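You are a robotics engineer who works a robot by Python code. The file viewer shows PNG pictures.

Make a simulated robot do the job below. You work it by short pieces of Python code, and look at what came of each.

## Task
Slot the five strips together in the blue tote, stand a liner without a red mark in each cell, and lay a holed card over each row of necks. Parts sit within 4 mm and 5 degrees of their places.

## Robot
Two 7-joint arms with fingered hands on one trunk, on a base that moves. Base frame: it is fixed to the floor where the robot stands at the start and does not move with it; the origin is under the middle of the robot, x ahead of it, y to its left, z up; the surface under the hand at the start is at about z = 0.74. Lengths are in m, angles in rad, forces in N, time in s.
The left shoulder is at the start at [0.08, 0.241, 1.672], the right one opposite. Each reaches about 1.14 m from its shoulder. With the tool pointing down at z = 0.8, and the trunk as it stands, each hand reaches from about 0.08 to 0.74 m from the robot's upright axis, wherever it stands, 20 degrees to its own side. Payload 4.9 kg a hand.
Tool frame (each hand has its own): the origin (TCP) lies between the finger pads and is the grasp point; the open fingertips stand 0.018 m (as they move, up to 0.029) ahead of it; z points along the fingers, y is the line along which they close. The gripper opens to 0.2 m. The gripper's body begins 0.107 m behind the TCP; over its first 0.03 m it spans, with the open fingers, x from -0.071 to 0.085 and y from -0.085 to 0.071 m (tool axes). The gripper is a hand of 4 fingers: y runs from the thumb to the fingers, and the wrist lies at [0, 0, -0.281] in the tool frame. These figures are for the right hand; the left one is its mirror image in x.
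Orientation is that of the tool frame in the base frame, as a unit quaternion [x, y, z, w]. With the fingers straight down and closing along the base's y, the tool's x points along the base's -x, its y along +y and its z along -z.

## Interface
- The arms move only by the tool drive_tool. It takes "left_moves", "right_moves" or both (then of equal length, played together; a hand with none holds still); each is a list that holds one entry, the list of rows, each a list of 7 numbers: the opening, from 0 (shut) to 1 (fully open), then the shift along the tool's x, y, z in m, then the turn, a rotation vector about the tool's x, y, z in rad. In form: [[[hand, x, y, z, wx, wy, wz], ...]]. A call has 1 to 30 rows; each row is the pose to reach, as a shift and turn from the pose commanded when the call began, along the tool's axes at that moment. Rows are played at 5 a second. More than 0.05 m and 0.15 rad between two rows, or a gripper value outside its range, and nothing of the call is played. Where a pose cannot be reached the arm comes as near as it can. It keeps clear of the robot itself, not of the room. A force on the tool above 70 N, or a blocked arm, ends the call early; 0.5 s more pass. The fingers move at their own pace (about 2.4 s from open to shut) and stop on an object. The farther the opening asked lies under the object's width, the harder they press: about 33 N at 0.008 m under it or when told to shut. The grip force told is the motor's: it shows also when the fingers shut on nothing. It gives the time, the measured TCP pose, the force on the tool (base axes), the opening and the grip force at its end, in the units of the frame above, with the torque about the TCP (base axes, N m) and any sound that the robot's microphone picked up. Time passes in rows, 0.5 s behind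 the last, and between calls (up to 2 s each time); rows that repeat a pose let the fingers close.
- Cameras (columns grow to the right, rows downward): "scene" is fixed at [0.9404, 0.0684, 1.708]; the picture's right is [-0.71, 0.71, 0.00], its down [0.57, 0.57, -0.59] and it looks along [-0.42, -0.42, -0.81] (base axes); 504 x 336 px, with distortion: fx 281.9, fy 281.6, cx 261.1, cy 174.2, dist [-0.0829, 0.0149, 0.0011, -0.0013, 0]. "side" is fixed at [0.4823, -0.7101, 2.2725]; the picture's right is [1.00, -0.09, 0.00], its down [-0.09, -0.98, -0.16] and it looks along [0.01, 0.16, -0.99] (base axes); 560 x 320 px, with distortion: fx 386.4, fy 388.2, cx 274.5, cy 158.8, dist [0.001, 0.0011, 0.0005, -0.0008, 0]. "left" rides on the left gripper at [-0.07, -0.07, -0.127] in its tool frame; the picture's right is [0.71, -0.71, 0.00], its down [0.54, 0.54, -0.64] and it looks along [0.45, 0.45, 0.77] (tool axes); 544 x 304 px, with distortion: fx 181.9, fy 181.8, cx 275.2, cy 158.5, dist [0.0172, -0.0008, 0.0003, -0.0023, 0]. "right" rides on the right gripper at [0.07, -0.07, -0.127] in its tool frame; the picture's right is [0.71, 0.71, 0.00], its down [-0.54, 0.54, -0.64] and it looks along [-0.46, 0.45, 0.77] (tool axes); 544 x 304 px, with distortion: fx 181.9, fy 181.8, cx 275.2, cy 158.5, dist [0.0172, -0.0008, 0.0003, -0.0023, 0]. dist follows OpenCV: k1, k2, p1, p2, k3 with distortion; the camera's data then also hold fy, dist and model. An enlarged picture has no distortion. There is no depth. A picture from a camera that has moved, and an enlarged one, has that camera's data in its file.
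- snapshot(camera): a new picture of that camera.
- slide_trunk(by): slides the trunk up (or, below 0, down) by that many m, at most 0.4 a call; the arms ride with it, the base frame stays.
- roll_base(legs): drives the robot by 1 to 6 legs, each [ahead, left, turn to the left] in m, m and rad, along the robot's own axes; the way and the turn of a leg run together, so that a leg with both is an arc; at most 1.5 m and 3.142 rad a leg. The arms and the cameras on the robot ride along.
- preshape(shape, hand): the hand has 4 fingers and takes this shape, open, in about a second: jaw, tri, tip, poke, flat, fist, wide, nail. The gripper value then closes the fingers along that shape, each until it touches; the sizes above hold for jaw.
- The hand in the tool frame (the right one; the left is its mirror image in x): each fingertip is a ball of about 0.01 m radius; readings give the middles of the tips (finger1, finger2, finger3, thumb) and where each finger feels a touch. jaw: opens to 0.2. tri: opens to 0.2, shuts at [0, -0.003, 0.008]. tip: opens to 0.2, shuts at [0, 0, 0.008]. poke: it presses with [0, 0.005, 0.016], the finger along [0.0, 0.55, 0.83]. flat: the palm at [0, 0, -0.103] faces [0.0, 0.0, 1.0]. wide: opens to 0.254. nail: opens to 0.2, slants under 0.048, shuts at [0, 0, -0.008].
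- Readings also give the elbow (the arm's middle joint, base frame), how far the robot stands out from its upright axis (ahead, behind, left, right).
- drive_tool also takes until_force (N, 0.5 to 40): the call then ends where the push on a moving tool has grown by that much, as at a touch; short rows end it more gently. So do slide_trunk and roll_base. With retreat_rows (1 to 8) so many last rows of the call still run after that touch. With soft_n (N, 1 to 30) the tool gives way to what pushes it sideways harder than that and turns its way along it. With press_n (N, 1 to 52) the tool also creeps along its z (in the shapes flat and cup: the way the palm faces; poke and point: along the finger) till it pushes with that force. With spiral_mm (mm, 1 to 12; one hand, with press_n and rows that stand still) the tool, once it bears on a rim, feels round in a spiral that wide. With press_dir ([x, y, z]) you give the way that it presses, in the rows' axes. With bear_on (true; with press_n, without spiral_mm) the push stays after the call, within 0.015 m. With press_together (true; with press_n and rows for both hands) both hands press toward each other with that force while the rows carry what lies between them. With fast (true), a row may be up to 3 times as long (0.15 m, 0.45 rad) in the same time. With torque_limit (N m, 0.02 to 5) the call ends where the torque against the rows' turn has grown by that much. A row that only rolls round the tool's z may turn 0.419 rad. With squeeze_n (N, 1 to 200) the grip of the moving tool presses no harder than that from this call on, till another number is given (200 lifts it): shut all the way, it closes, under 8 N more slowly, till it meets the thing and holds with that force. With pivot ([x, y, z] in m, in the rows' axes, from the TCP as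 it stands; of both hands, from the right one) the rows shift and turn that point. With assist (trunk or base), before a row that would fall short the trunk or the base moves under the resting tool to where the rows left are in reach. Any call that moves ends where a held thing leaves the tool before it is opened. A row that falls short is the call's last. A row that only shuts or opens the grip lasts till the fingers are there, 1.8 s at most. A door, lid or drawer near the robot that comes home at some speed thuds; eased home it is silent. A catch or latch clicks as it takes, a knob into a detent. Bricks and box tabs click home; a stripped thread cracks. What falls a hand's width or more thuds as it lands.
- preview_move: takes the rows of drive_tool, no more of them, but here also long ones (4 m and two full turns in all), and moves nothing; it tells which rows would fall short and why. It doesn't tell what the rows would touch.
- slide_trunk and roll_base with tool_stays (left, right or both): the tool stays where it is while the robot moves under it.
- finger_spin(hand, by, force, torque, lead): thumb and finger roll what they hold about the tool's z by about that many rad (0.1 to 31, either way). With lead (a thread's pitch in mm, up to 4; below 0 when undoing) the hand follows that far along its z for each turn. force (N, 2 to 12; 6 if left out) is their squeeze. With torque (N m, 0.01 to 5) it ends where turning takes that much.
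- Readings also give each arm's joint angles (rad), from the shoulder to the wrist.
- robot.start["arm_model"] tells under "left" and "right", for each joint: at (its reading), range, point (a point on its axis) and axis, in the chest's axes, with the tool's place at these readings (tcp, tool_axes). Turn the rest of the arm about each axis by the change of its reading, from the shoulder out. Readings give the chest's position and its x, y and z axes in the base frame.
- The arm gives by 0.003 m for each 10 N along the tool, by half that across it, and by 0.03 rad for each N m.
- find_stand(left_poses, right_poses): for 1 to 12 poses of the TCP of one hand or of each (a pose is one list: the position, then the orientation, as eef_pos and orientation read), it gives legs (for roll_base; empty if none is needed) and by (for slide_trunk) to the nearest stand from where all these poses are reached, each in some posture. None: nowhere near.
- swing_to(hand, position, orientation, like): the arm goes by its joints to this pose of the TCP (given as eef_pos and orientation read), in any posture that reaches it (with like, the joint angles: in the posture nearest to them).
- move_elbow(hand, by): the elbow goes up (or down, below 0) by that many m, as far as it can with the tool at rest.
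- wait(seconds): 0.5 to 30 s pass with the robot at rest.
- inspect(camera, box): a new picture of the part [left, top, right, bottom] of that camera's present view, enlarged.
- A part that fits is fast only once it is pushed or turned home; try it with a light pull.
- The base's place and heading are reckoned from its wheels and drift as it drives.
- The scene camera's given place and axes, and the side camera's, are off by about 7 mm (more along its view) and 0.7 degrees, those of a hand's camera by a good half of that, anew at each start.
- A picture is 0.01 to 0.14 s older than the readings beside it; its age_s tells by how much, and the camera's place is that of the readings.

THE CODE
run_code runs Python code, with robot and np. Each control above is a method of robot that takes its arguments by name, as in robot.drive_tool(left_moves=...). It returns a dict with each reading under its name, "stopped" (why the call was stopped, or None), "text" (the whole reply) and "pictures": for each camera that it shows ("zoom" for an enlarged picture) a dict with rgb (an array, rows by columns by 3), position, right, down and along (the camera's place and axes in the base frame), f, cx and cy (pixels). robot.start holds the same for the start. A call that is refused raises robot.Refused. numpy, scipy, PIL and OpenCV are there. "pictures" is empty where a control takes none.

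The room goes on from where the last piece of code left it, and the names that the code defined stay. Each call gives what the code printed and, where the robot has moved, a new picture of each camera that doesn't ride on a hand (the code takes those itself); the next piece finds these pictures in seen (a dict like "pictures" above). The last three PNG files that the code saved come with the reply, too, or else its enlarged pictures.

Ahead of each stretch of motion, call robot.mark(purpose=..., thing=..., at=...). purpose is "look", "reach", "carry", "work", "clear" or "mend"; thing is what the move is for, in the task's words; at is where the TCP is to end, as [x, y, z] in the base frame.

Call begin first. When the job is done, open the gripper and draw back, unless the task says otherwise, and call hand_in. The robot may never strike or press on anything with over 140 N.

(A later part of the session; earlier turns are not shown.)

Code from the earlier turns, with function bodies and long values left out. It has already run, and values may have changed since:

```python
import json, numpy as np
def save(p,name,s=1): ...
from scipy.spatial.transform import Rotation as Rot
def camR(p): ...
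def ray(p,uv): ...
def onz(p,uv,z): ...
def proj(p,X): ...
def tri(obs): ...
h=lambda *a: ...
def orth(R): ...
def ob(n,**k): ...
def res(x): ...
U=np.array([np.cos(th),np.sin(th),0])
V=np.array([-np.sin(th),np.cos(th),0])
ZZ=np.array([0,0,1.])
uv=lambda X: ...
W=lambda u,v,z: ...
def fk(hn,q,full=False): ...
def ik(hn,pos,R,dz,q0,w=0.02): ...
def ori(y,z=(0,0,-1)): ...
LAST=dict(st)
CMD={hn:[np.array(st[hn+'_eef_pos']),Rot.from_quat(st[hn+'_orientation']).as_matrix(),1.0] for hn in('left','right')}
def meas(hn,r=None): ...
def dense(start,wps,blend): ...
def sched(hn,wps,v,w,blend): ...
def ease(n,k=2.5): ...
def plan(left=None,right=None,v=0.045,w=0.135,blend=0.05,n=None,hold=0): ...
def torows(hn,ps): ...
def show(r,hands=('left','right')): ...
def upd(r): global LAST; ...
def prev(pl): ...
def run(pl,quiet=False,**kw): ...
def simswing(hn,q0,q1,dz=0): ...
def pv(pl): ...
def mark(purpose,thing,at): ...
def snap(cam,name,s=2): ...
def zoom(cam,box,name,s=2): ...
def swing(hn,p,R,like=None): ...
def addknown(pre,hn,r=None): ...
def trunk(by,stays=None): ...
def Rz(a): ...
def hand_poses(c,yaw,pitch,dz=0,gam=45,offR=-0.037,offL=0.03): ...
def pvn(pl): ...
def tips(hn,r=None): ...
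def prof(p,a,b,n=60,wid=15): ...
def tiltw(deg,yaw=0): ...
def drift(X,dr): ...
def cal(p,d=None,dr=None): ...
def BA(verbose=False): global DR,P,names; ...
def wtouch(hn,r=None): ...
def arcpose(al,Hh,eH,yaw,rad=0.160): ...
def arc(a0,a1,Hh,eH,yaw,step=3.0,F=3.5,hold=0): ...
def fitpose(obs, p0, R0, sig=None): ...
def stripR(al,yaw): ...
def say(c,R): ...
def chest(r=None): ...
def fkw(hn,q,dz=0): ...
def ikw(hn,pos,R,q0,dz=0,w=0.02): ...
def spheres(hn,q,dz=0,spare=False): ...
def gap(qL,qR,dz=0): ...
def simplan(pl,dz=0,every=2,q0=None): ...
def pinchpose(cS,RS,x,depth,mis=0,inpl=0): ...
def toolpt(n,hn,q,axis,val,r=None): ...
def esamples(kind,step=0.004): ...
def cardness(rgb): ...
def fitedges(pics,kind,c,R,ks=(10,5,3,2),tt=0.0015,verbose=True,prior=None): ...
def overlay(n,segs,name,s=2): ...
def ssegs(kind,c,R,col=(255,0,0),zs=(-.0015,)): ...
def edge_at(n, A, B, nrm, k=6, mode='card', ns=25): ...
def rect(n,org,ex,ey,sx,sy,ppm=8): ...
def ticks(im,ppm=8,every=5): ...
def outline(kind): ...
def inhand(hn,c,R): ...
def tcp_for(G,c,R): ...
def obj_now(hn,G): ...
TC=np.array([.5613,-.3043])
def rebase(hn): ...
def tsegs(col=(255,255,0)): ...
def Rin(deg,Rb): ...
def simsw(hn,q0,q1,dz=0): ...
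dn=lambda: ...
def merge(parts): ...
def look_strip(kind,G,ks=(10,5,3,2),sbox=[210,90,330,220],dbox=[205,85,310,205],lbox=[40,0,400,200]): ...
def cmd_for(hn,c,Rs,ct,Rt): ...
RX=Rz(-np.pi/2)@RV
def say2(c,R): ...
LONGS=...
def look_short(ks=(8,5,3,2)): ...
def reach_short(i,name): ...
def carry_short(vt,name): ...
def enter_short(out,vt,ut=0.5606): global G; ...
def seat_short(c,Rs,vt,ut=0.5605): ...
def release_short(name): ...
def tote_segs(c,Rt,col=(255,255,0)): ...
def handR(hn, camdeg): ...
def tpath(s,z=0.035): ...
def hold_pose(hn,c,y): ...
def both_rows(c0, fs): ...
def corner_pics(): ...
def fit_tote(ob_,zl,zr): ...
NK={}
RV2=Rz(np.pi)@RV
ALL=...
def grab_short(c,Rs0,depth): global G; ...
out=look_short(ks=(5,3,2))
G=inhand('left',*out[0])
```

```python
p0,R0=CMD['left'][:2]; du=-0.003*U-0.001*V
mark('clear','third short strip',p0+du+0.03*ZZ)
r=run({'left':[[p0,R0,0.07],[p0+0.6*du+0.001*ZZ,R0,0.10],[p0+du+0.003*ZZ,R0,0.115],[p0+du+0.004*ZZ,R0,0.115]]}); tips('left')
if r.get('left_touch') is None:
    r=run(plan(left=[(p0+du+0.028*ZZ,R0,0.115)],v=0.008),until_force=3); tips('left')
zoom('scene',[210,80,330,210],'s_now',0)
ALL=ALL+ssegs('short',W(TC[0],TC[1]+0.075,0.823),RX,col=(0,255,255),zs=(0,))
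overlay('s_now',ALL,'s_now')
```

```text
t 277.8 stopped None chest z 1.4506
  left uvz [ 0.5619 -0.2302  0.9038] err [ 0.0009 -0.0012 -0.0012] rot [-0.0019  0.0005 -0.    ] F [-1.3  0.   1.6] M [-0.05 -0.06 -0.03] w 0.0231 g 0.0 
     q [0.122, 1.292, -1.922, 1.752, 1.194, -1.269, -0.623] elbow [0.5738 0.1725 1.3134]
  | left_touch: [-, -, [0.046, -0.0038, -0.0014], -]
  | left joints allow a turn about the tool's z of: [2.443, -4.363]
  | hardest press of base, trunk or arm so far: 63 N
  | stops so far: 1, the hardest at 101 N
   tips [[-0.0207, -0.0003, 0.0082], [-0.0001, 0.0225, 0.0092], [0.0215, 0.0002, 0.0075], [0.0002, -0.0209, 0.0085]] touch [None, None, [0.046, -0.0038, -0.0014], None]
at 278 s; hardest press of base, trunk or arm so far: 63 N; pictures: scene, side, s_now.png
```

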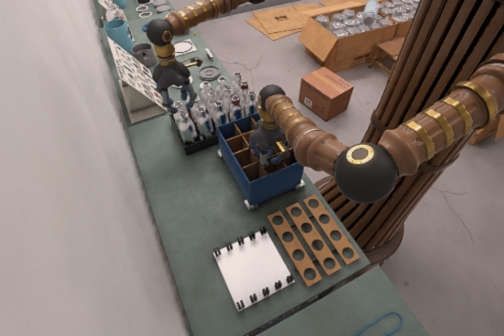

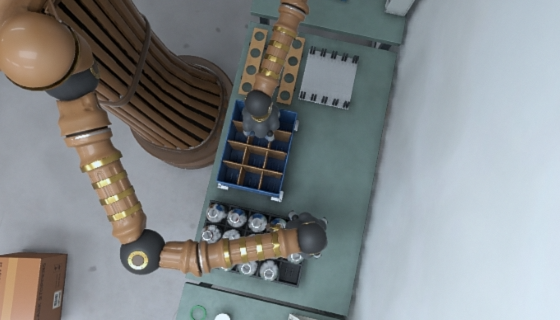

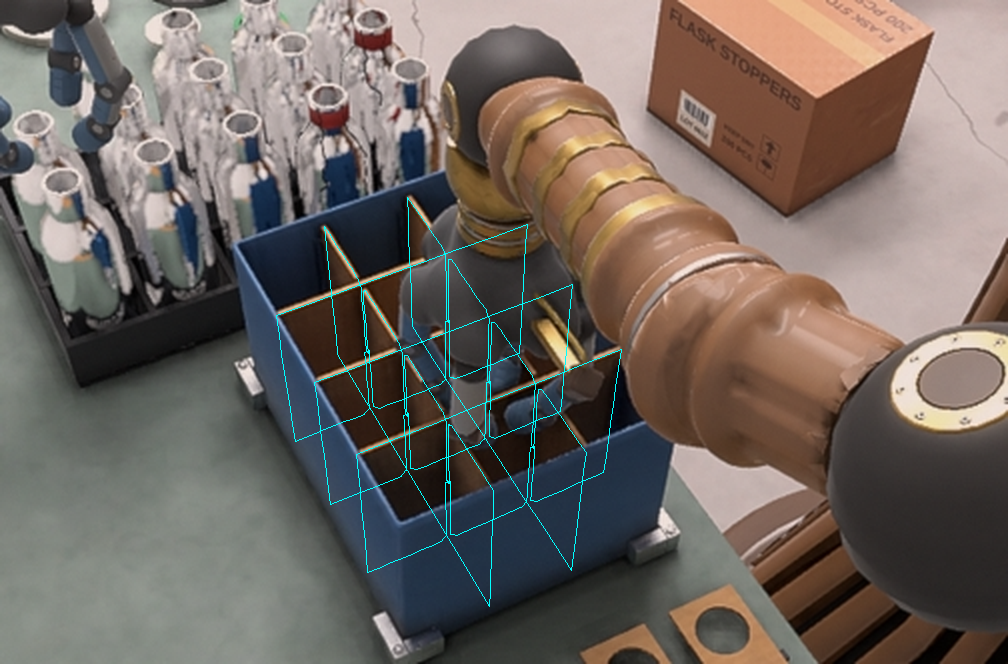

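```python
r=run(plan(left=[(p0+du+0.03*ZZ-0.001*U,R0,0.115)],v=0.008),until_force=4); tips('left')
CELL={(i,j):W(0.5610+0.075*(1-i),-0.3047+0.1125-0.075*j,0) for i in range(3) for j in range(4)}
RL_=handR('right',180)
pts=[NK[(2,5)]-0.005*ZZ,NK[(3,4)]-0.005*ZZ,NK[(2,5)]+0.2*ZZ,CELL[(0,0)]+1.13*ZZ,CELL[(0,0)]+0.925*ZZ,CELL[(2,0)]+0.925*ZZ,CELL[(2,0)]+1.13*ZZ,CELL[(2,2)]+1.13*ZZ,CELL[(2,2)]+0.925*ZZ,NK[(1,1)]+0.2*ZZ,NK[(3,1)]+0.2*ZZ,NK[(3,1)]]
for dz in (0,0.08,0.14):
    q=np.array(LAST['right_joint angles']); print('dz',dz); pp=meas('right')[0]
    for p in pts:
        for s in np.linspace(0.2,1,5): q,e=ikw('right',pp+(p-pp)*s,RL_,q,dz)
        pp=p; print('  ',uv(p).round(2),q.round(2),round(e,3),uv(fkw('right',q,dz)[2][3]).round(2))
```

```text
t 279.5 stopped None chest z 1.4506
  left uvz [ 0.5579 -0.2287  0.9287] err [-0.0021  0.0002 -0.0023] rot [ 0.0005  0.0019 -0.0017] F [-0.4 -0.7  0.2] M [ 0.    0.02 -0.02] w 0.0227 g 0.0 
     q [0.131, 1.316, -1.894, 1.791, 1.218, -1.302, -0.609] elbow [0.5757 0.1772 1.3252]
  | left joints allow a turn about the tool's z of: [2.443, -4.189]
  | hardest press of base, trunk or arm so far: 63 N
  | stops so far: 1, the hardest at 101 N
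   tips [[-0.0207, -0.0003, 0.0082], [0.0004, 0.0205, 0.0092], [0.0215, 0.0002, 0.0075], [0.0002, -0.0209, 0.0085]] touch None
dz 0
   [ 0.77 -0.64  0.93] [ 1.13  1.19 -1.61  1.27  1.22 -1.42 -0.61] 0.0 [ 0.37 -0.68  1.28]
   [ 0.7  -0.72  0.93] [ 1.33  1.19 -1.65  1.36  1.21 -1.42 -0.71] 0.0 [ 0.29 -0.71  1.28]
   [ 0.77 -0.64  1.13] [ 1.16  1.41 -1.46  1.43  1.4  -1.65 -0.53] 0.0 [ 0.37 -0.71  1.38]
   [ 0.64 -0.19  1.13] [ 0.73  1.32 -1.5   2.1   1.39 -1.76  0.55] 0.0 [ 0.5  -0.58  1.34]
   [ 0.64 -0.19  0.92] [ 0.77  1.12 -1.82  1.93  1.06 -1.52  0.45] 0.0 [ 0.47 -0.57  1.25]
   [ 0.49 -0.19  0.92] [ 0.91  1.07 -2.02  2.29  0.91 -1.59  0.7 ] 0.0 [ 0.42 -0.6   1.22]
   [ 0.49 -0.19  1.13] [ 0.8   1.25 -1.55  2.48  1.38 -1.84  0.87] 0.0 [ 0.48 -0.59  1.31]
   [ 0.49 -0.34  1.13] [ 1.26  1.27 -1.57  2.54  1.39 -1.81  0.48] 0.0 [ 0.32 -0.71  1.32]
   [ 0.49 -0.34  0.92] [ 1.35  1.12 -2.08  2.34  0.9  -1.55  0.32] 0.0 [ 0.27 -0.7   1.24]
   [ 0.47 -0.57  1.13] [ 1.78  1.48 -1.63  2.38  1.46 -1.59 -0.19] 0.0 [ 0.1  -0.76  1.41]
   [ 0.46 -0.72  1.13] [ 1.86  1.77 -1.8   2.08  1.64 -1.27 -0.6 ] 0.0 [ 0.07 -0.75  1.53]
   [ 0.46 -0.72  0.93] [ 1.77  1.51 -2.09  1.92  1.32 -1.11 -0.56] 0.0 [ 0.1  -0.76  1.4 ]
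dz 0.08
   [ 0.77 -0.64  0.93] [ 1.08  1.11 -1.65  1.12  1.18 -1.31 -0.67] 0.0 [ 0.38 -0.65  1.33]
   [ 0.7  -0.72  0.93] [ 1.29  1.11 -1.7   1.23  1.17 -1.31 -0.77] 0.0 [ 0.3  -0.69  1.33]
   [ 0.77 -0.64  1.13] [ 1.16  1.33 -1.53  1.4   1.32 -1.57 -0.55] 0.0 [ 0.36 -0.7   1.42]
   [ 0.64 -0.19  1.13] [ 0.76  1.18 -1.59  2.06  1.21 -1.74  0.49] 0.0 [ 0.48 -0.57  1.36]
   [ 0.64 -0.19  0.92] [ 0.79  0.99 -1.87  1.81  0.93 -1.46  0.37] 0.0 [ 0.44 -0.55  1.27]
   [ 0.49 -0.19  0.92] [ 0.97  0.96 -2.13  2.15  0.77 -1.53  0.6 ] 0.0 [ 0.38 -0.59  1.25]
   [ 0.49 -0.19  1.13] [ 0.87  1.08 -1.72  2.43  1.14 -1.84  0.76] 0.0 [ 0.44 -0.59  1.32]
   [ 0.49 -0.34  1.13] [ 1.31  1.2  -1.79  2.49  1.17 -1.74  0.4 ] 0.0 [ 0.3  -0.71  1.36]
   [ 0.49 -0.34  0.92] [ 1.37  1.05 -2.2   2.2   0.78 -1.44  0.27] 0.0 [ 0.26 -0.68  1.29]
   [ 0.47 -0.57  1.13] [ 1.77  1.48 -1.85  2.33  1.31 -1.44 -0.18] 0.0 [ 0.11 -0.76  1.48]
   [ 0.46 -0.72  1.13] [ 1.86  1.57 -1.85  2.04  1.44 -1.32 -0.58] 0.0 [ 0.07 -0.76  1.52]
   [ 0.46 -0.72  0.93] [ 1.79  1.32 -2.1   1.8   1.17 -1.14 -0.61] 0.0 [ 0.09 -0.75  1.4 ]
dz 0.14
   [ 0.77 -0.64  0.93] [ 1.01  1.05 -1.66  0.97  1.17 -1.22 -0.73] 0.0 [ 0.39 -0.63  1.36]
   [ 0.7  -0.72  0.93] [ 1.24  1.05 -1.71  1.09  1.15 -1.22 -0.82] 0.0 [ 0.32 -0.67  1.36]
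   [ 0.77 -0.64  1.13] [ 1.15  1.26 -1.58  1.35  1.27 -1.5  -0.57] 0.0 [ 0.37 -0.69  1.45]
   [ 0.64 -0.19  1.13] [ 0.78  1.07 -1.65  2.01  1.08 -1.71  0.43] 0.0 [ 0.46 -0.57  1.37]
   [ 0.64 -0.19  0.92] [ 0.79  0.9  -1.89  1.7   0.85 -1.4   0.3 ] 0.0 [ 0.42 -0.53  1.3 ]
   [ 0.49 -0.19  0.92] [ 1.01  0.87 -2.19  2.03  0.68 -1.46  0.52] 0.0 [ 0.36 -0.58  1.28]
   [ 0.49 -0.19  1.13] [ 0.94  0.99 -1.84  2.37  0.97 -1.81  0.66] 0.0 [ 0.4  -0.59  1.33]
   [ 0.49 -0.34  1.13] [ 1.34  1.15 -1.94  2.43  1.02 -1.67  0.35] 0.0 [ 0.28 -0.7   1.39]
   [ 0.49 -0.34  0.92] [ 1.37  1.   -2.27  2.07  0.71 -1.35  0.24] 0.0 [ 0.26 -0.67  1.32]
   [ 0.47 -0.57  1.13] [ 1.74  1.46 -1.99  2.28  1.2  -1.33 -0.17] 0.0 [ 0.12 -0.76  1.53]
   [ 0.46 -0.72  1.13] [ 1.83  1.51 -1.95  1.99  1.36 -1.25 -0.58] 0.0 [ 0.07 -0.76  1.55]
   [ 0.46 -0.72  0.93] [ 1.76  1.25 -2.16  1.69  1.13 -1.06 -0.63] 0.0 [ 0.11 -0.74  1.43]
at 279 s; hardest press of base, trunk or arm so far: 63 N; pictures: scene, side
```

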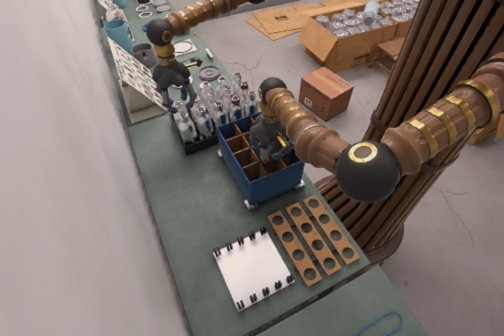

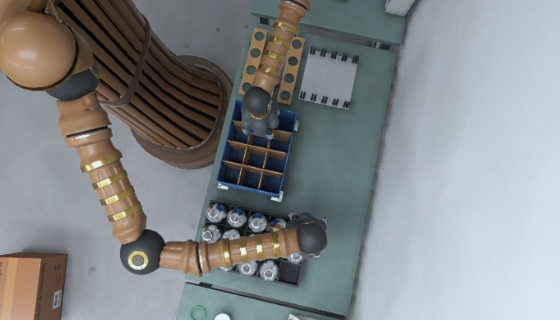

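```python
mark('clear','third short strip',CMD['left'][0]+0.08*ZZ)
r=trunk(0.08,'right')
def circ(c,rad,col=(255,0,0),n=24,R=np.eye(3)):
    a=np.linspace(0,2*np.pi,n+1); P_=[c+R@np.array([np.cos(t),np.sin(t),0])*rad for t in a]; return [(P_[i],P_[i+1],col) for i in range(n)]
zoom('right',[140,40,410,200],'r_now',0); overlay('r_now',sum([circ(NK[k],0.017) for k in NK],[]),'r_now')
zoom('scene',[165,70,265,160],'s_now',0); overlay('s_now',sum([circ(NK[k],0.017) for k in NK],[])+circ(NK[(1,5)]-0.028*ZZ,0.017,(0,255,0))+circ(NK[(1,5)]-0.055*ZZ,0.0325,(0,255,0))+circ(NK[(1,5)]-0.15*ZZ,0.0325,(0,255,0)),'s_now')
```

```text
t 281.3 stopped None chest z 1.5304
  left uvz [ 0.5593 -0.2288  1.0076] err [-0.0008  0.0001 -0.0032] rot [ 0.0005  0.0019 -0.0017] F [-0.2 -0.4  0.1] M [ 0.02  0.01 -0.02] w 0.0227 g 0.1 
     q [0.127, 1.321, -1.897, 1.791, 1.223, -1.297, -0.607] elbow [0.5771 0.1753 1.4096]
  right uvz [ 0.78   -0.5638  1.0011] err [ 0.0047  0.0025 -0.0054] rot [ 0.0005 -0.0063  0.0059] F [ 0.5  0.1 -0.2] M [-0.    0.01  0.01] w 0.0538 g 0.0 
     q [1.091, 1.168, -1.632, 1.405, 1.175, -1.44, -0.436] elbow [ 0.375  -0.6689  1.3532]
  | hardest press of base, trunk or arm so far: 63 N
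  | stops so far: 1, the hardest at 101 N
at 281 s; hardest press of base, trunk or arm so far: 63 N; pictures: scene, side, r_now.png, s_now.png
```

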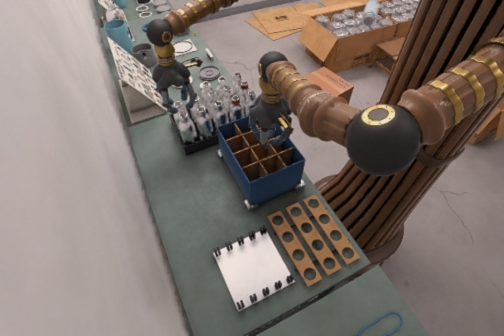

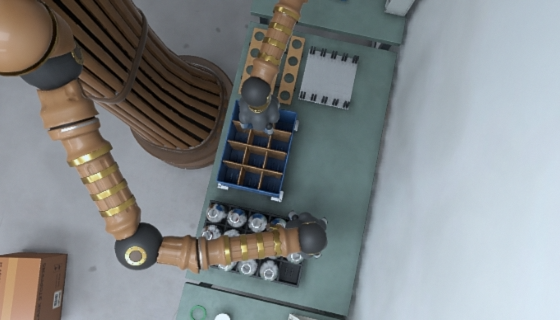

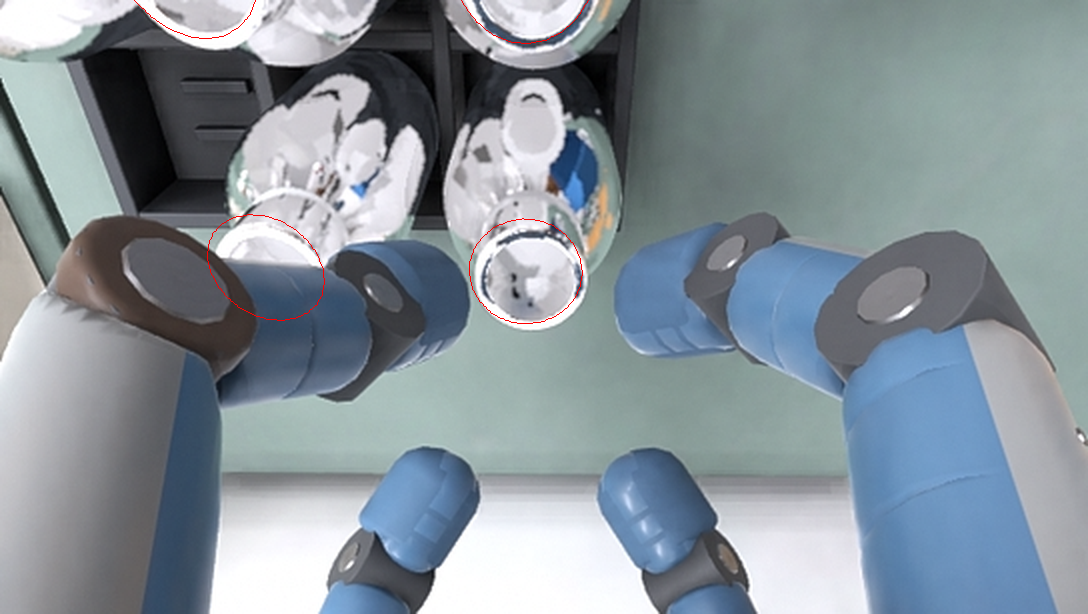

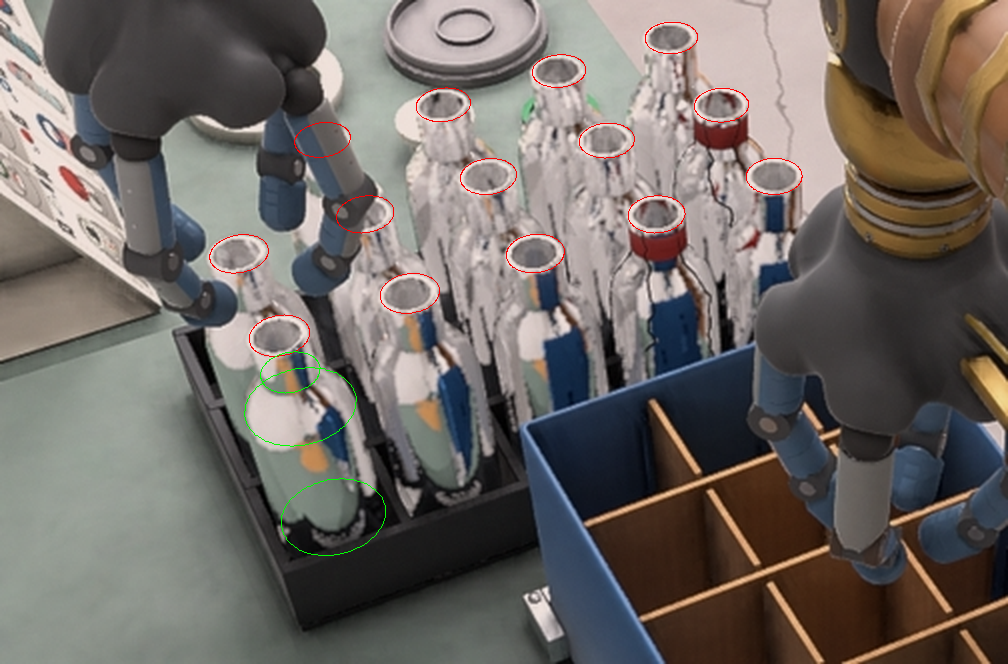

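```python
DN=0.0012*U+0.0009*V
def fix(hn,pt,Rt):
    p,R=meas(hn); return pt+CMD[hn][0]-p, CMD[hn][1]@R.T@Rt
g=NK[(1,5)]+DN-0.004*ZZ
mark('reach','liner',g)
a=fix('right',g,RL_)
RC=handR('left',180)
pl=plan(left=[(W(0.6115,0.0,1.0),Rz(np.radians(-25))@RC,0.3),(W(0.6115,0.065,0.96),RC,0.46)],right=[(a[0]+0.035*ZZ,a[1],0.26),(*a,0.26)],blend=0.02)
print(len(pl['left']),pvn(pl)); r=run(pl); print('neck-TCP',uv(g-meas('right')[0])); tips('right')
zoom('right',[140,40,410,260],'r_now',0); overlay('r_now',circ(NK[(1,5)]+DN,0.017),'r_now')
```

```text
14 every row is in reach
t 284.6 stopped None chest z 1.5316
  left uvz [0.6112 0.0675 0.9598] err [-0.0003  0.0025 -0.0002] rot [-0.0017 -0.001  -0.0018] F [ 0.6  0.8 -0.2] M [-0.01  0.03  0.01] w 0.0911 g 0.1 
     q [0.833, 1.185, -1.991, 1.957, 1.044, -1.356, 0.475] elbow [0.448  0.4364 1.3492]
  right uvz [ 0.7764 -0.565   0.9301] err [ 0.0045  0.0029 -0.0028] rot [ 0.002  -0.0087  0.0001] F [-0.2  0.   0.6] M [-0.04 -0.01  0.02] w 0.0534 g 0.0 
     q [1.063, 1.089, -1.672, 1.281, 1.127, -1.34, -0.485] elbow [ 0.3781 -0.6449  1.3217]
  | left joints allow a turn about the tool's z of: [3.84, -3.316]
  | right joints allow a turn about the tool's z of: [3.84, -2.443]
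  | hardest press of base, trunk or arm so far: 63 N
  | stops so far: 1, the hardest at 101 N
neck-TCP [ 0.0001 -0.0004 -0.0026]
   tips [[0.0364, -0.0003, 0.008], [-0.0009, 0.0357, 0.0077], [-0.0359, -0.0001, 0.0079], [0.0002, -0.0357, 0.0078]] touch None
at 285 s; hardest press of base, trunk or arm so far: 63 N; pictures: scene, side, r_now.png
```

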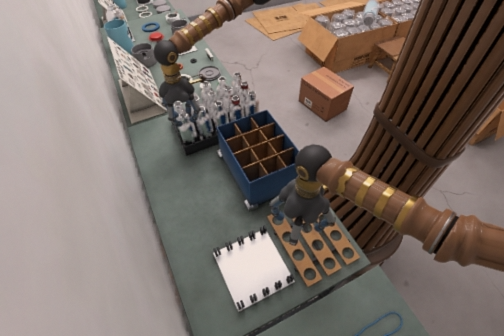

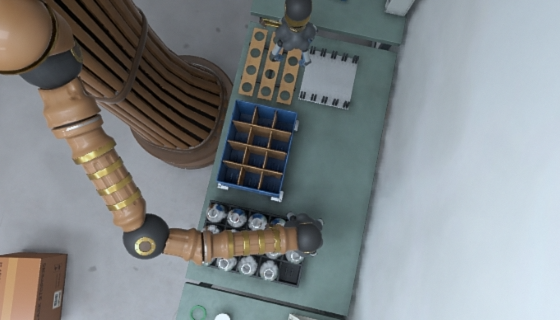

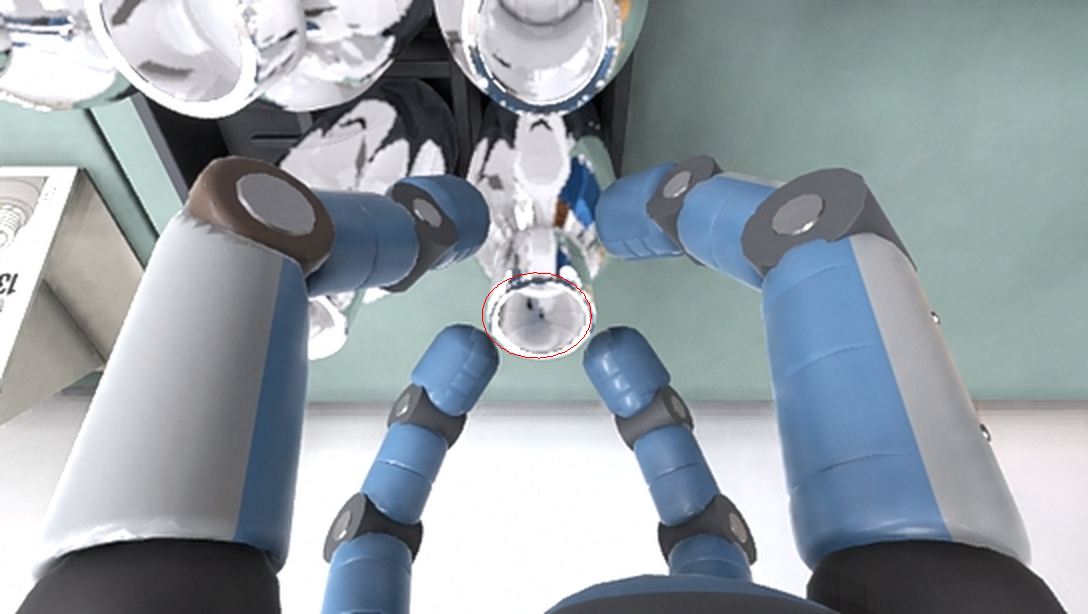

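```python
p0,R0=CMD['right'][:2]; p0=p0-0.0025*ZZ
r=run({'right':[[p0,R0,0.22],[p0,R0,0.0],[p0,R0,0.0]]},squeeze_n=12); tips('right'); wtouch('right')
zoom('right',[140,40,410,260],'r_now',0); overlay('r_now',circ(NK[(1,5)]+DN,0.017),'r_now')
```

```text
t 287.1 stopped None chest z 1.5316
  right uvz [ 0.7759 -0.5651  0.9277] err [ 0.004   0.0027 -0.0027] rot [ 0.002  -0.0087  0.0001] F [ 0.5 -0.4  0.5] M [-0.02 -0.03  0.02] w 0.0307 g 10.8 
     q [1.061, 1.087, -1.672, 1.276, 1.126, -1.339, -0.487] elbow [ 0.3762 -0.6442  1.3186]
  | left_mean force: [-0.13, -0.25, 0.1]
  | right_mean force: [0.24, 0.0, 0.18]
  | right_touch: [[0.0156, 0.0005, 0.0078], [0.0001, 0.0166, 0.0068], [-0.0183, -0.0003, 0.0081], [-0.0015, -0.0161, 0.0079]]
  | right joints allow a turn about the tool's z of: [3.84, -2.443]
  | hardest press of base, trunk or arm so far: 63 N
  | stops so far: 1, the hardest at 101 N
   tips [[0.0236, 0.0006, 0.0077], [0.0003, 0.0242, 0.0071], [-0.0252, 0.0002, 0.0078], [0.0004, -0.0245, 0.0072]] touch [[0.0156, 0.0005, 0.0078], [0.0001, 0.0166, 0.0068], [-0.0183, -0.0003, 0.0081], [-0.0015, -0.0161, 0.0079]]
   f 0 touch world [ 0.7653 -0.5537  0.9199] rel [ 0.0056 -0.0058 -0.0001]
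   f 1 touch world [ 0.7877 -0.5534  0.9209] rel [-0.0053 -0.0055  0.0003]
   f 2 touch world [ 0.7886 -0.5784  0.9196] rel [-0.0052  0.0046 -0.0003]
   f 3 touch world [ 0.7655 -0.5775  0.9198] rel [ 0.0073  0.0046 -0.0007]
at 287 s; hardest press of base, trunk or arm so far: 63 N; pictures: scene, side, r_now.png
```

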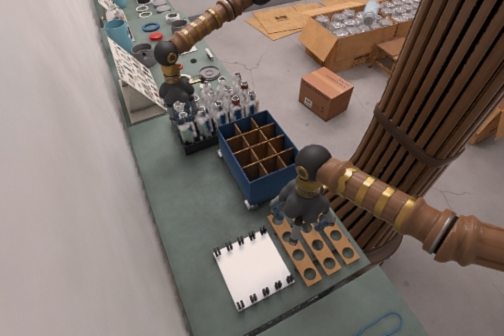

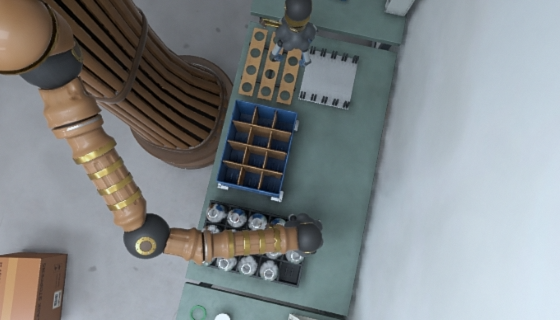

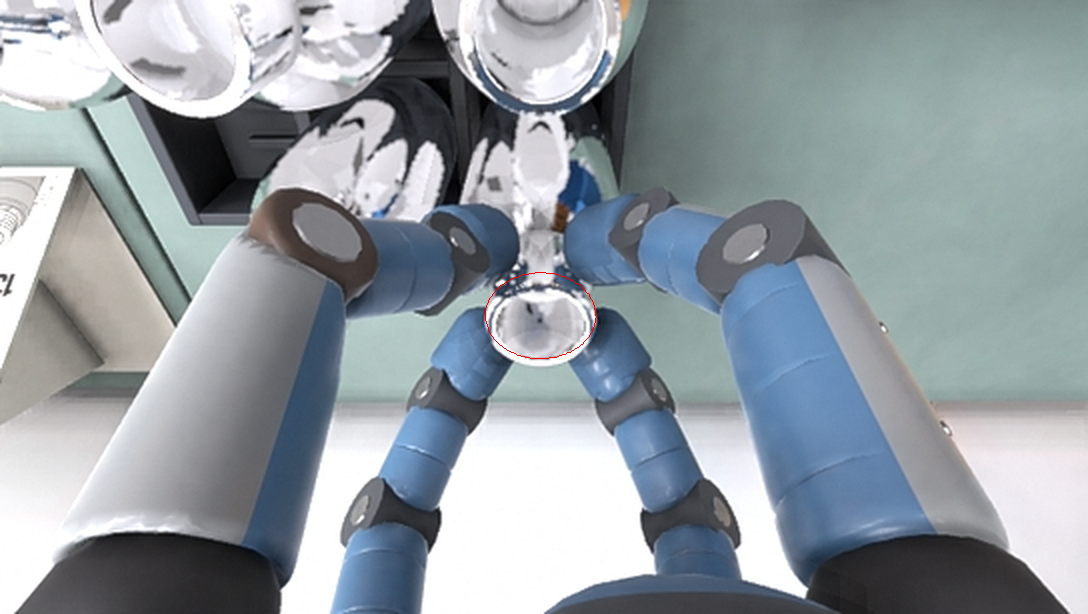

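```python
STAND=[NK[k] for k in NK]
def drop_stand(p):
    global STAND; STAND=[s for s in STAND if np.linalg.norm((s-p)[:2])>0.02]
def neck_off():
    t=np.array(LAST['right_fingertips']); c=np.array([(t[0,0]+t[2,0])/2,(t[1,1]+t[3,1])/2,0]); return meas('right')[1]@c
def carry_liner(cell):
    global Z0
    p0,R0=CMD['right'][:2]; p,R=meas('right'); off=p0-p; Z0=p[2]; drop_stand(p)
    tgt=CELL[cell]-neck_off(); tgt[2]=0; a=p[:2]; b=tgt[:2]
    def dist(s):
        t=np.clip((s[:2]-a)@(b-a)/((b-a)@(b-a)),0,1); return np.linalg.norm(a+t*(b-a)-s[:2])
    hi=min(dist(s) for s in STAND)<0.068
    lift=0.212 if hi else 0.195
    mark('carry','liner',tgt+Z0*ZZ)
    pl=plan(right=[(p0+lift*ZZ,R0,0),(tgt+off+(Z0+lift)*ZZ,R0,0),(tgt+off+(Z0+0.172)*ZZ,R0,0)],v=0.036,blend=0.022)
    print('high' if hi else 'low',len(pl['right']),pvn(pl)); 
    zs=[(uv(x[0]-off)).round(3) for x in pl['right']]
    r=run(pl); return r,zs
def liner_segs(top,R=np.eye(3),col=(255,0,0)):
    S_=[]
    for d,rad in ((0,0.017),(0.06,0.0325),(0.155,0.0325)): S_+=circ(top-R[:,2]*d,rad,col,R=R)
    return S_
def cell_segs(cell,col=(255,255,0)):
    c=CELL[cell]+0.904*ZZ; cs=[c+a*0.036*U+b*0.036*V for a,b in((1,1),(1,-1),(-1,-1),(-1,1))]; return [(cs[i],cs[(i+1)%4],col) for i in range(4)]
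def look_liner(cell,dz=0.004):
    p,R=meas('right'); top=p+neck_off()+dz*ZZ; print('neck-cell',(uv(top-CELL[cell])[:2]*1000).round(1),'tilt',np.degrees(uv(Rot.from_matrix(R@RL_.T).as_rotvec())).round(2))
    q=snap('right','tmp',0); zoom('right',[195,50,355,170],'r_now',0); overlay('r_now',liner_segs(top)+cell_segs(cell),'r_now')
    x,y=proj(cal(snap('scene','tmp',0)),top-0.11*ZZ)[0]; zoom('scene',[x-45,y-38,x+45,y+38],'s_now',0); overlay('s_now',liner_segs(top)+cell_segs(cell),'s_now')
r,zs=carry_liner((0,0)); print(zs); tips('right'); look_liner((0,0))
```

```text
low 19 every row is in reach
t 292.1 stopped None chest z 1.5305
  right uvz [ 0.631  -0.1914  1.1016] err [-0.0005  0.0029 -0.0008] rot [ 0.0029 -0.0048  0.0073] F [-0.4 -0.1 -1.5] M [-0.01  0.02  0.03] w 0.0306 g 12.6 
     q [0.771, 1.133, -1.63, 2.056, 1.152, -1.719, 0.48] elbow [ 0.4677 -0.5728  1.3378]
  | right_touch: [[0.016, 0.0001, 0.0077], [-0.0011, 0.0173, 0.0068], [-0.0178, 0.0001, 0.0083], [-0.0008, -0.0165, 0.0073]]
  | right joints allow a turn about the tool's z of: [2.618, -3.491]
  | hardest press of base, trunk or arm so far: 63 N
  | stops so far: 1, the hardest at 101 N
[array([ 0.776, -0.565,  0.94 ]), array([ 0.776, -0.565,  0.967]), array([ 0.776, -0.565,  1.002]), array([ 0.776, -0.565,  1.038]), array([ 0.776, -0.565,  1.073]), array([ 0.776, -0.564,  1.109]), array([ 0.765, -0.537,  1.123]), array([ 0.753, -0.504,  1.123]), array([ 0.741, -0.471,  1.123]), array([ 0.728, -0.438,  1.123]), array([ 0.716, -0.405,  1.123]), array([ 0.703, -0.371,  1.123]), array([ 0.691, -0.338,  1.123]), array([ 0.678, -0.305,  1.123]), array([ 0.666, -0.272,  1.123]), array([ 0.653, -0.239,  1.123]), array([ 0.641, -0.205,  1.122]), array([ 0.636, -0.192,  1.109]), array([ 0.636, -0.192,  1.1  ])]
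   tips [[0.0235, -0.0011, 0.0078], [0.0003, 0.0242, 0.0071], [-0.0254, -0.0007, 0.0082], [0.0004, -0.0245, 0.0072]] touch [[0.016, 0.0001, 0.0077], [-0.0011, 0.0173, 0.0068], [-0.0178, 0.0001, 0.0083], [-0.0008, -0.0165, 0.0073]]
neck-cell [-4.4  0.1] tilt [0.14 0.08 0.08]
at 292 s; hardest press of base, trunk or arm so far: 63 N; pictures: scene, side, r_now.png, s_now.png
```

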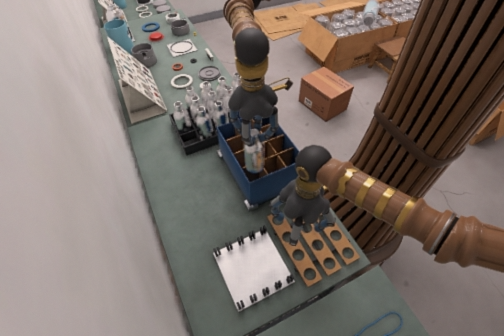

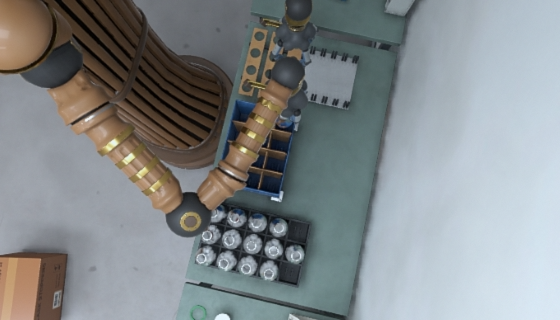

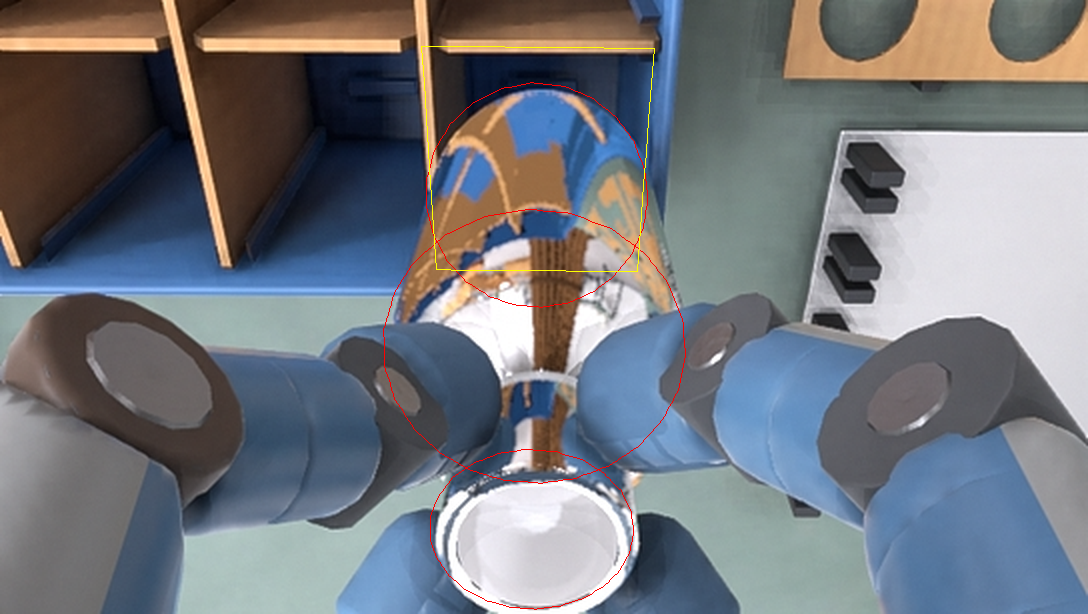

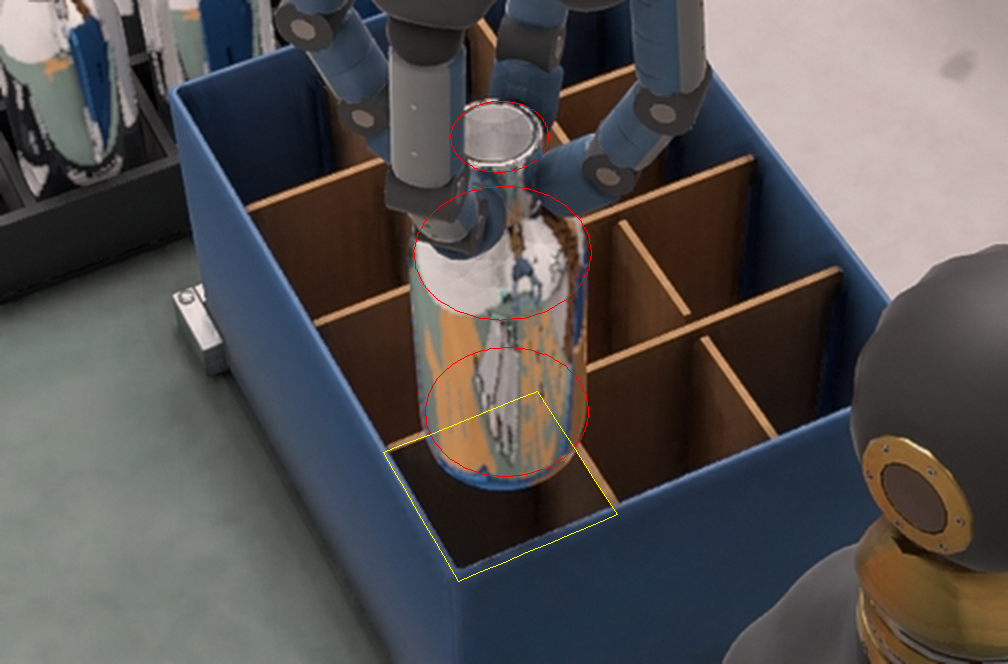

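```python
DC=0.0*U+0.0008*V
def lower_liner(cell,guard_all=True):
    p0,R0=CMD['right'][:2]; p,R=meas('right'); d=CELL[cell]+DC-(p+neck_off()); d[2]=0
    H=p[2]-Z0
    hs=[H-0.003,H-0.008]+list(np.linspace(H-0.016,0.014,15))+[0.008,0.005,0.003,0.001,-0.001,-0.003,-0.005,-0.007]
    ps=[[p0+d*(0.65 if i==0 else 1)+(hh-H)*ZZ,R0,0.0] for i,hh in enumerate(hs)]
    r=run({'right':ps},until_force=3.5); p,R=meas('right')
    print('height',round(p[2]-Z0,4),'neck-cell',(uv(p+neck_off()-CELL[cell])[:2]*1000).round(1)); return r
r=lower_liner((0,0)); tips('right'); look_liner((0,0))
```

```text
t 300.5 stopped stopped in row 24 (right hand): the force on the tool changed by as much as was asked; the commanded pose now lies on the row's line, as far along as the tool got chest z 1.5302
  right uvz [ 0.6393 -0.1902  0.925 ] err [0. 0. 0.] rot [0. 0. 0.] F [-0.8 -0.1 -0.5] M [-0.01 -0.01  0.01] w 0.031 g 12.3 
     q [0.789, 0.97, -1.848, 1.808, 0.92, -1.482, 0.351] elbow [ 0.4355 -0.5491  1.2698]
  | right_touch: [[0.016, 0.0001, 0.0086], [-0.0011, 0.0163, 0.0066], [-0.0177, 0.0013, 0.008], [-0.0018, -0.0168, 0.0064]]
  | right joints allow a turn about the tool's z of: [3.316, -3.665]
  | hardest press of base, trunk or arm so far: 63 N
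  | stops so far: 1, the hardest at 101 N
  | stopped in row 24 (right hand): the force on the tool changed by as much as was asked; the commanded pose now lies on the row's line, as far along as the tool got
height -0.0027 neck-cell [3.9 1.2]
   tips [[0.0235, -0.0011, 0.0078], [0.0003, 0.0242, 0.0071], [-0.0254, -0.0007, 0.0082], [0.0004, -0.0245, 0.0072]] touch [[0.016, 0.0001, 0.0086], [-0.0011, 0.0163, 0.0066], [-0.0177, 0.0013, 0.008], [-0.0018, -0.0168, 0.0064]]
neck-cell [3.9 1.2] tilt [0.03 0.11 0.08]
at 300 s; hardest press of base, trunk or arm so far: 63 N; pictures: scene, side, r_now.png, s_now.png
```

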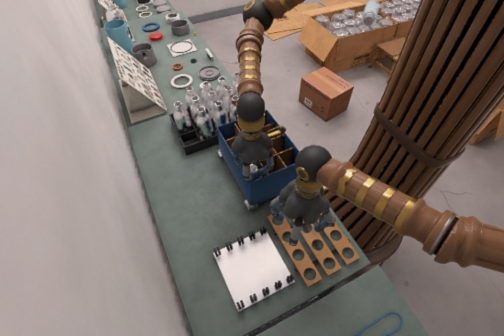

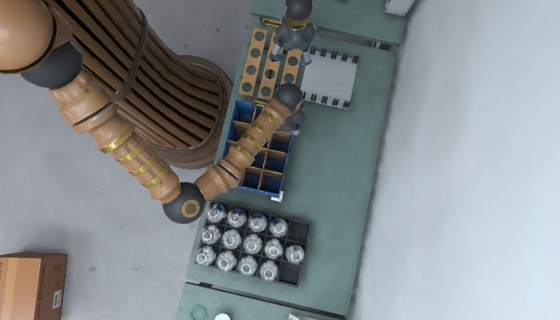

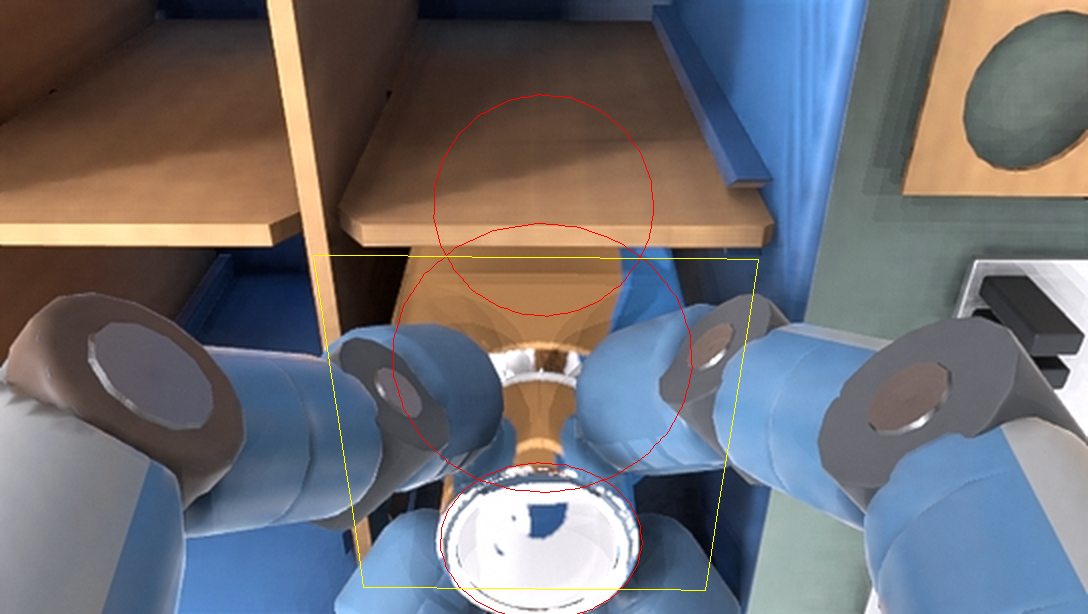

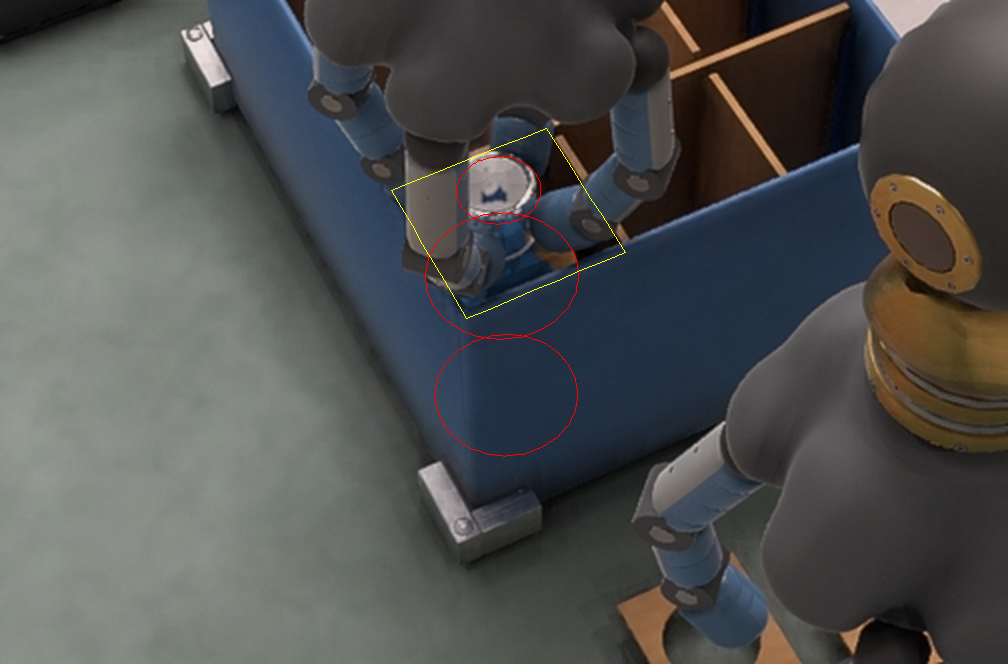

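```python
p0,R0=CMD['right'][:2]; d=-0.0032*U-0.0003*V
ps=[[p0+0.0015*ZZ+0.2*d,R0,0],[p0+0.003*ZZ+0.7*d,R0,0],[p0+0.003*ZZ+d,R0,0],[p0+0.0015*ZZ+d,R0,0],[p0+0.0*ZZ+d,R0,0],[p0-0.0007*ZZ+d,R0,0]]
r=run({'right':ps}); look_liner((0,0))
```

```text
t 301.9 stopped None chest z 1.5303
  right uvz [ 0.6348 -0.1904  0.9242] err [-0.0014  0.0001 -0.0001] rot [ 0.0019 -0.0005 -0.    ] F [-0.1 -0.3  1.4] M [0.   0.02 0.04] w 0.0309 g 11.9 
     q [0.794, 0.969, -1.854, 1.817, 0.915, -1.484, 0.356] elbow [ 0.4296 -0.5485  1.2688]
  | right_touch: [[0.0166, -0.0004, 0.0083], [-0.0011, 0.0173, 0.0071], [-0.0174, 0.0003, 0.009], [-0.0017, -0.017, 0.0063]]
  | right joints allow a turn about the tool's z of: [3.316, -3.665]
  | hardest press of base, trunk or arm so far: 63 N
  | stops so far: 1, the hardest at 101 N
neck-cell [-0.7  1. ] tilt [0.14 0.08 0.08]
at 302 s; hardest press of base, trunk or arm so far: 63 N; pictures: scene, side, r_now.png, s_now.png
```

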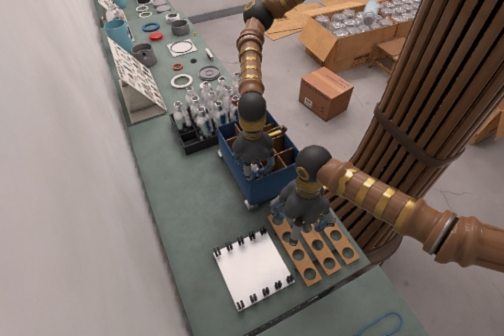

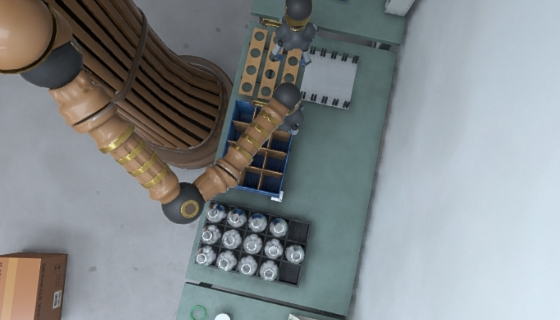

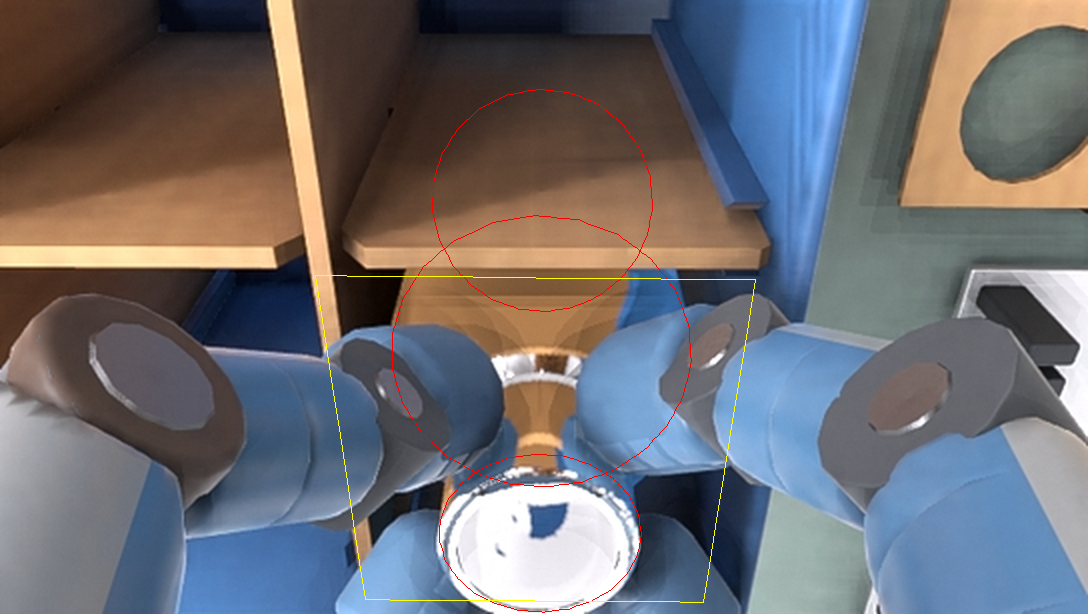

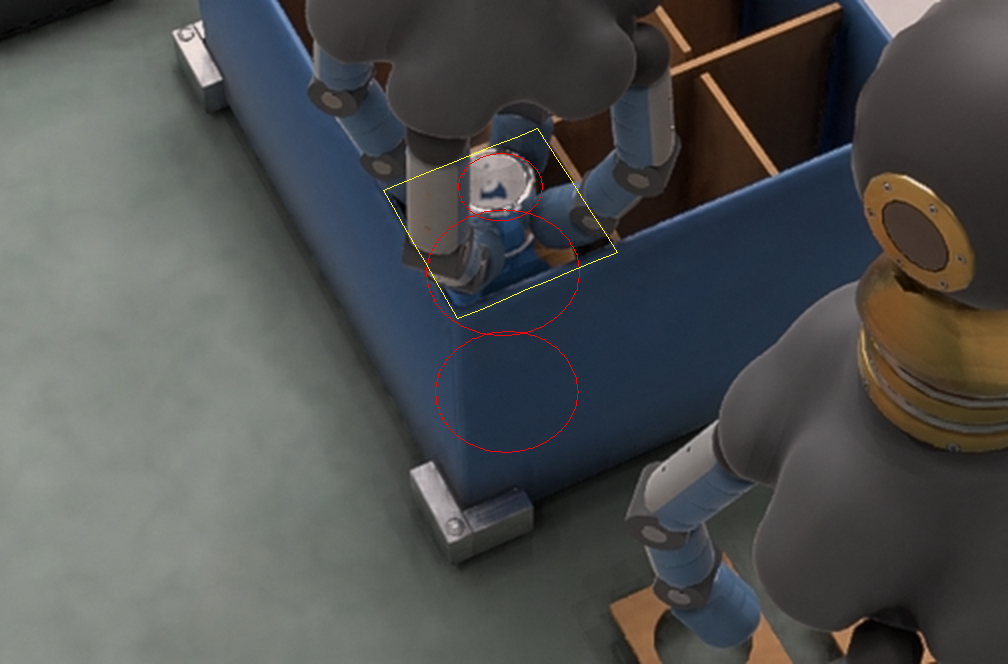

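```python
ERRN=0.0011*U-0.0005*V+0.001*ZZ   # expected (measured - commanded) at a neck
def release_liner(cell):
    p0,R0=CMD['right'][:2]; mark('clear','liner',p0+0.003*ZZ)
    r=run({'right':[[p0,R0,0.19],[p0+0.0005*ZZ,R0,0.225],[p0+0.002*ZZ,R0,0.24]]},quiet=True)
    F=uv(r['right_ft_force']); t=r.get('right_touch'); print('released w',r['right_width'],'touch',t,'F',F.round(1))
    STAND.append(CELL[cell]+0.929*ZZ)
    return t is None or sum(x is not None for x in t)<=1
def reach_liner(k):
    global ERRN
    p0,R0=CMD['right'][:2]; g=NK[k]+DN-0.004*ZZ; mark('reach','liner',g)
    top=0.985; a=g-ERRN
    pl=plan(right=[(np.r_[p0[:2],top],R0,0.25),(np.r_[a[:2],top],R0,0.28),(a,R0,0.28)],v=0.04,blend=0.022)
    r=run(pl,quiet=True); p,R=meas('right'); ERRN=p-CMD['right'][0]
    print('at neck',k,'rows',len(pl['right']),'off',(uv(p-g)*1000).round(1),'touch',r.get('right_touch'),'F',uv(r['right_ft_force']).round(1),'q',r['right_joint angles'],r['stopped'])
    return g,(r['stopped'] is None and r.get('right_touch') is None and np.linalg.norm((p-g)[:2])<0.006)
if release_liner((0,0)):
    g,ok=reach_liner((1,4))
zoom('right',[140,40,410,260],'r_now',0); overlay('r_now',circ(NK[(1,4)]+DN,0.017),'r_now')
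def tote_pics():
    zoom('side',[205,85,310,205],'d_now',0); zoom('scene',[210,100,330,215],'s_now',0)
    for n in ('d_now','s_now'): overlay(n,sum([circ(CELL[c]+0.9285*ZZ,0.017) for c in CELL if any(np.linalg.norm((s-CELL[c])[:2])<0.01 for s in STAND)],[]),n)
tote_pics()
```

```text
released w 0.0475 touch None F [-0.7 -0.  -0.3]
at neck (1, 4) rows 15 off [-3.9  2.9 -0.3] touch None F [-0.3 -0.7 -0.3] q [1.248, 1.141, -1.847, 1.546, 1.133, -1.307, -0.368] None
at 308 s; hardest press of base, trunk or arm so far: 63 N; pictures: scene, side, r_now.png, d_now.png, s_now.png
```

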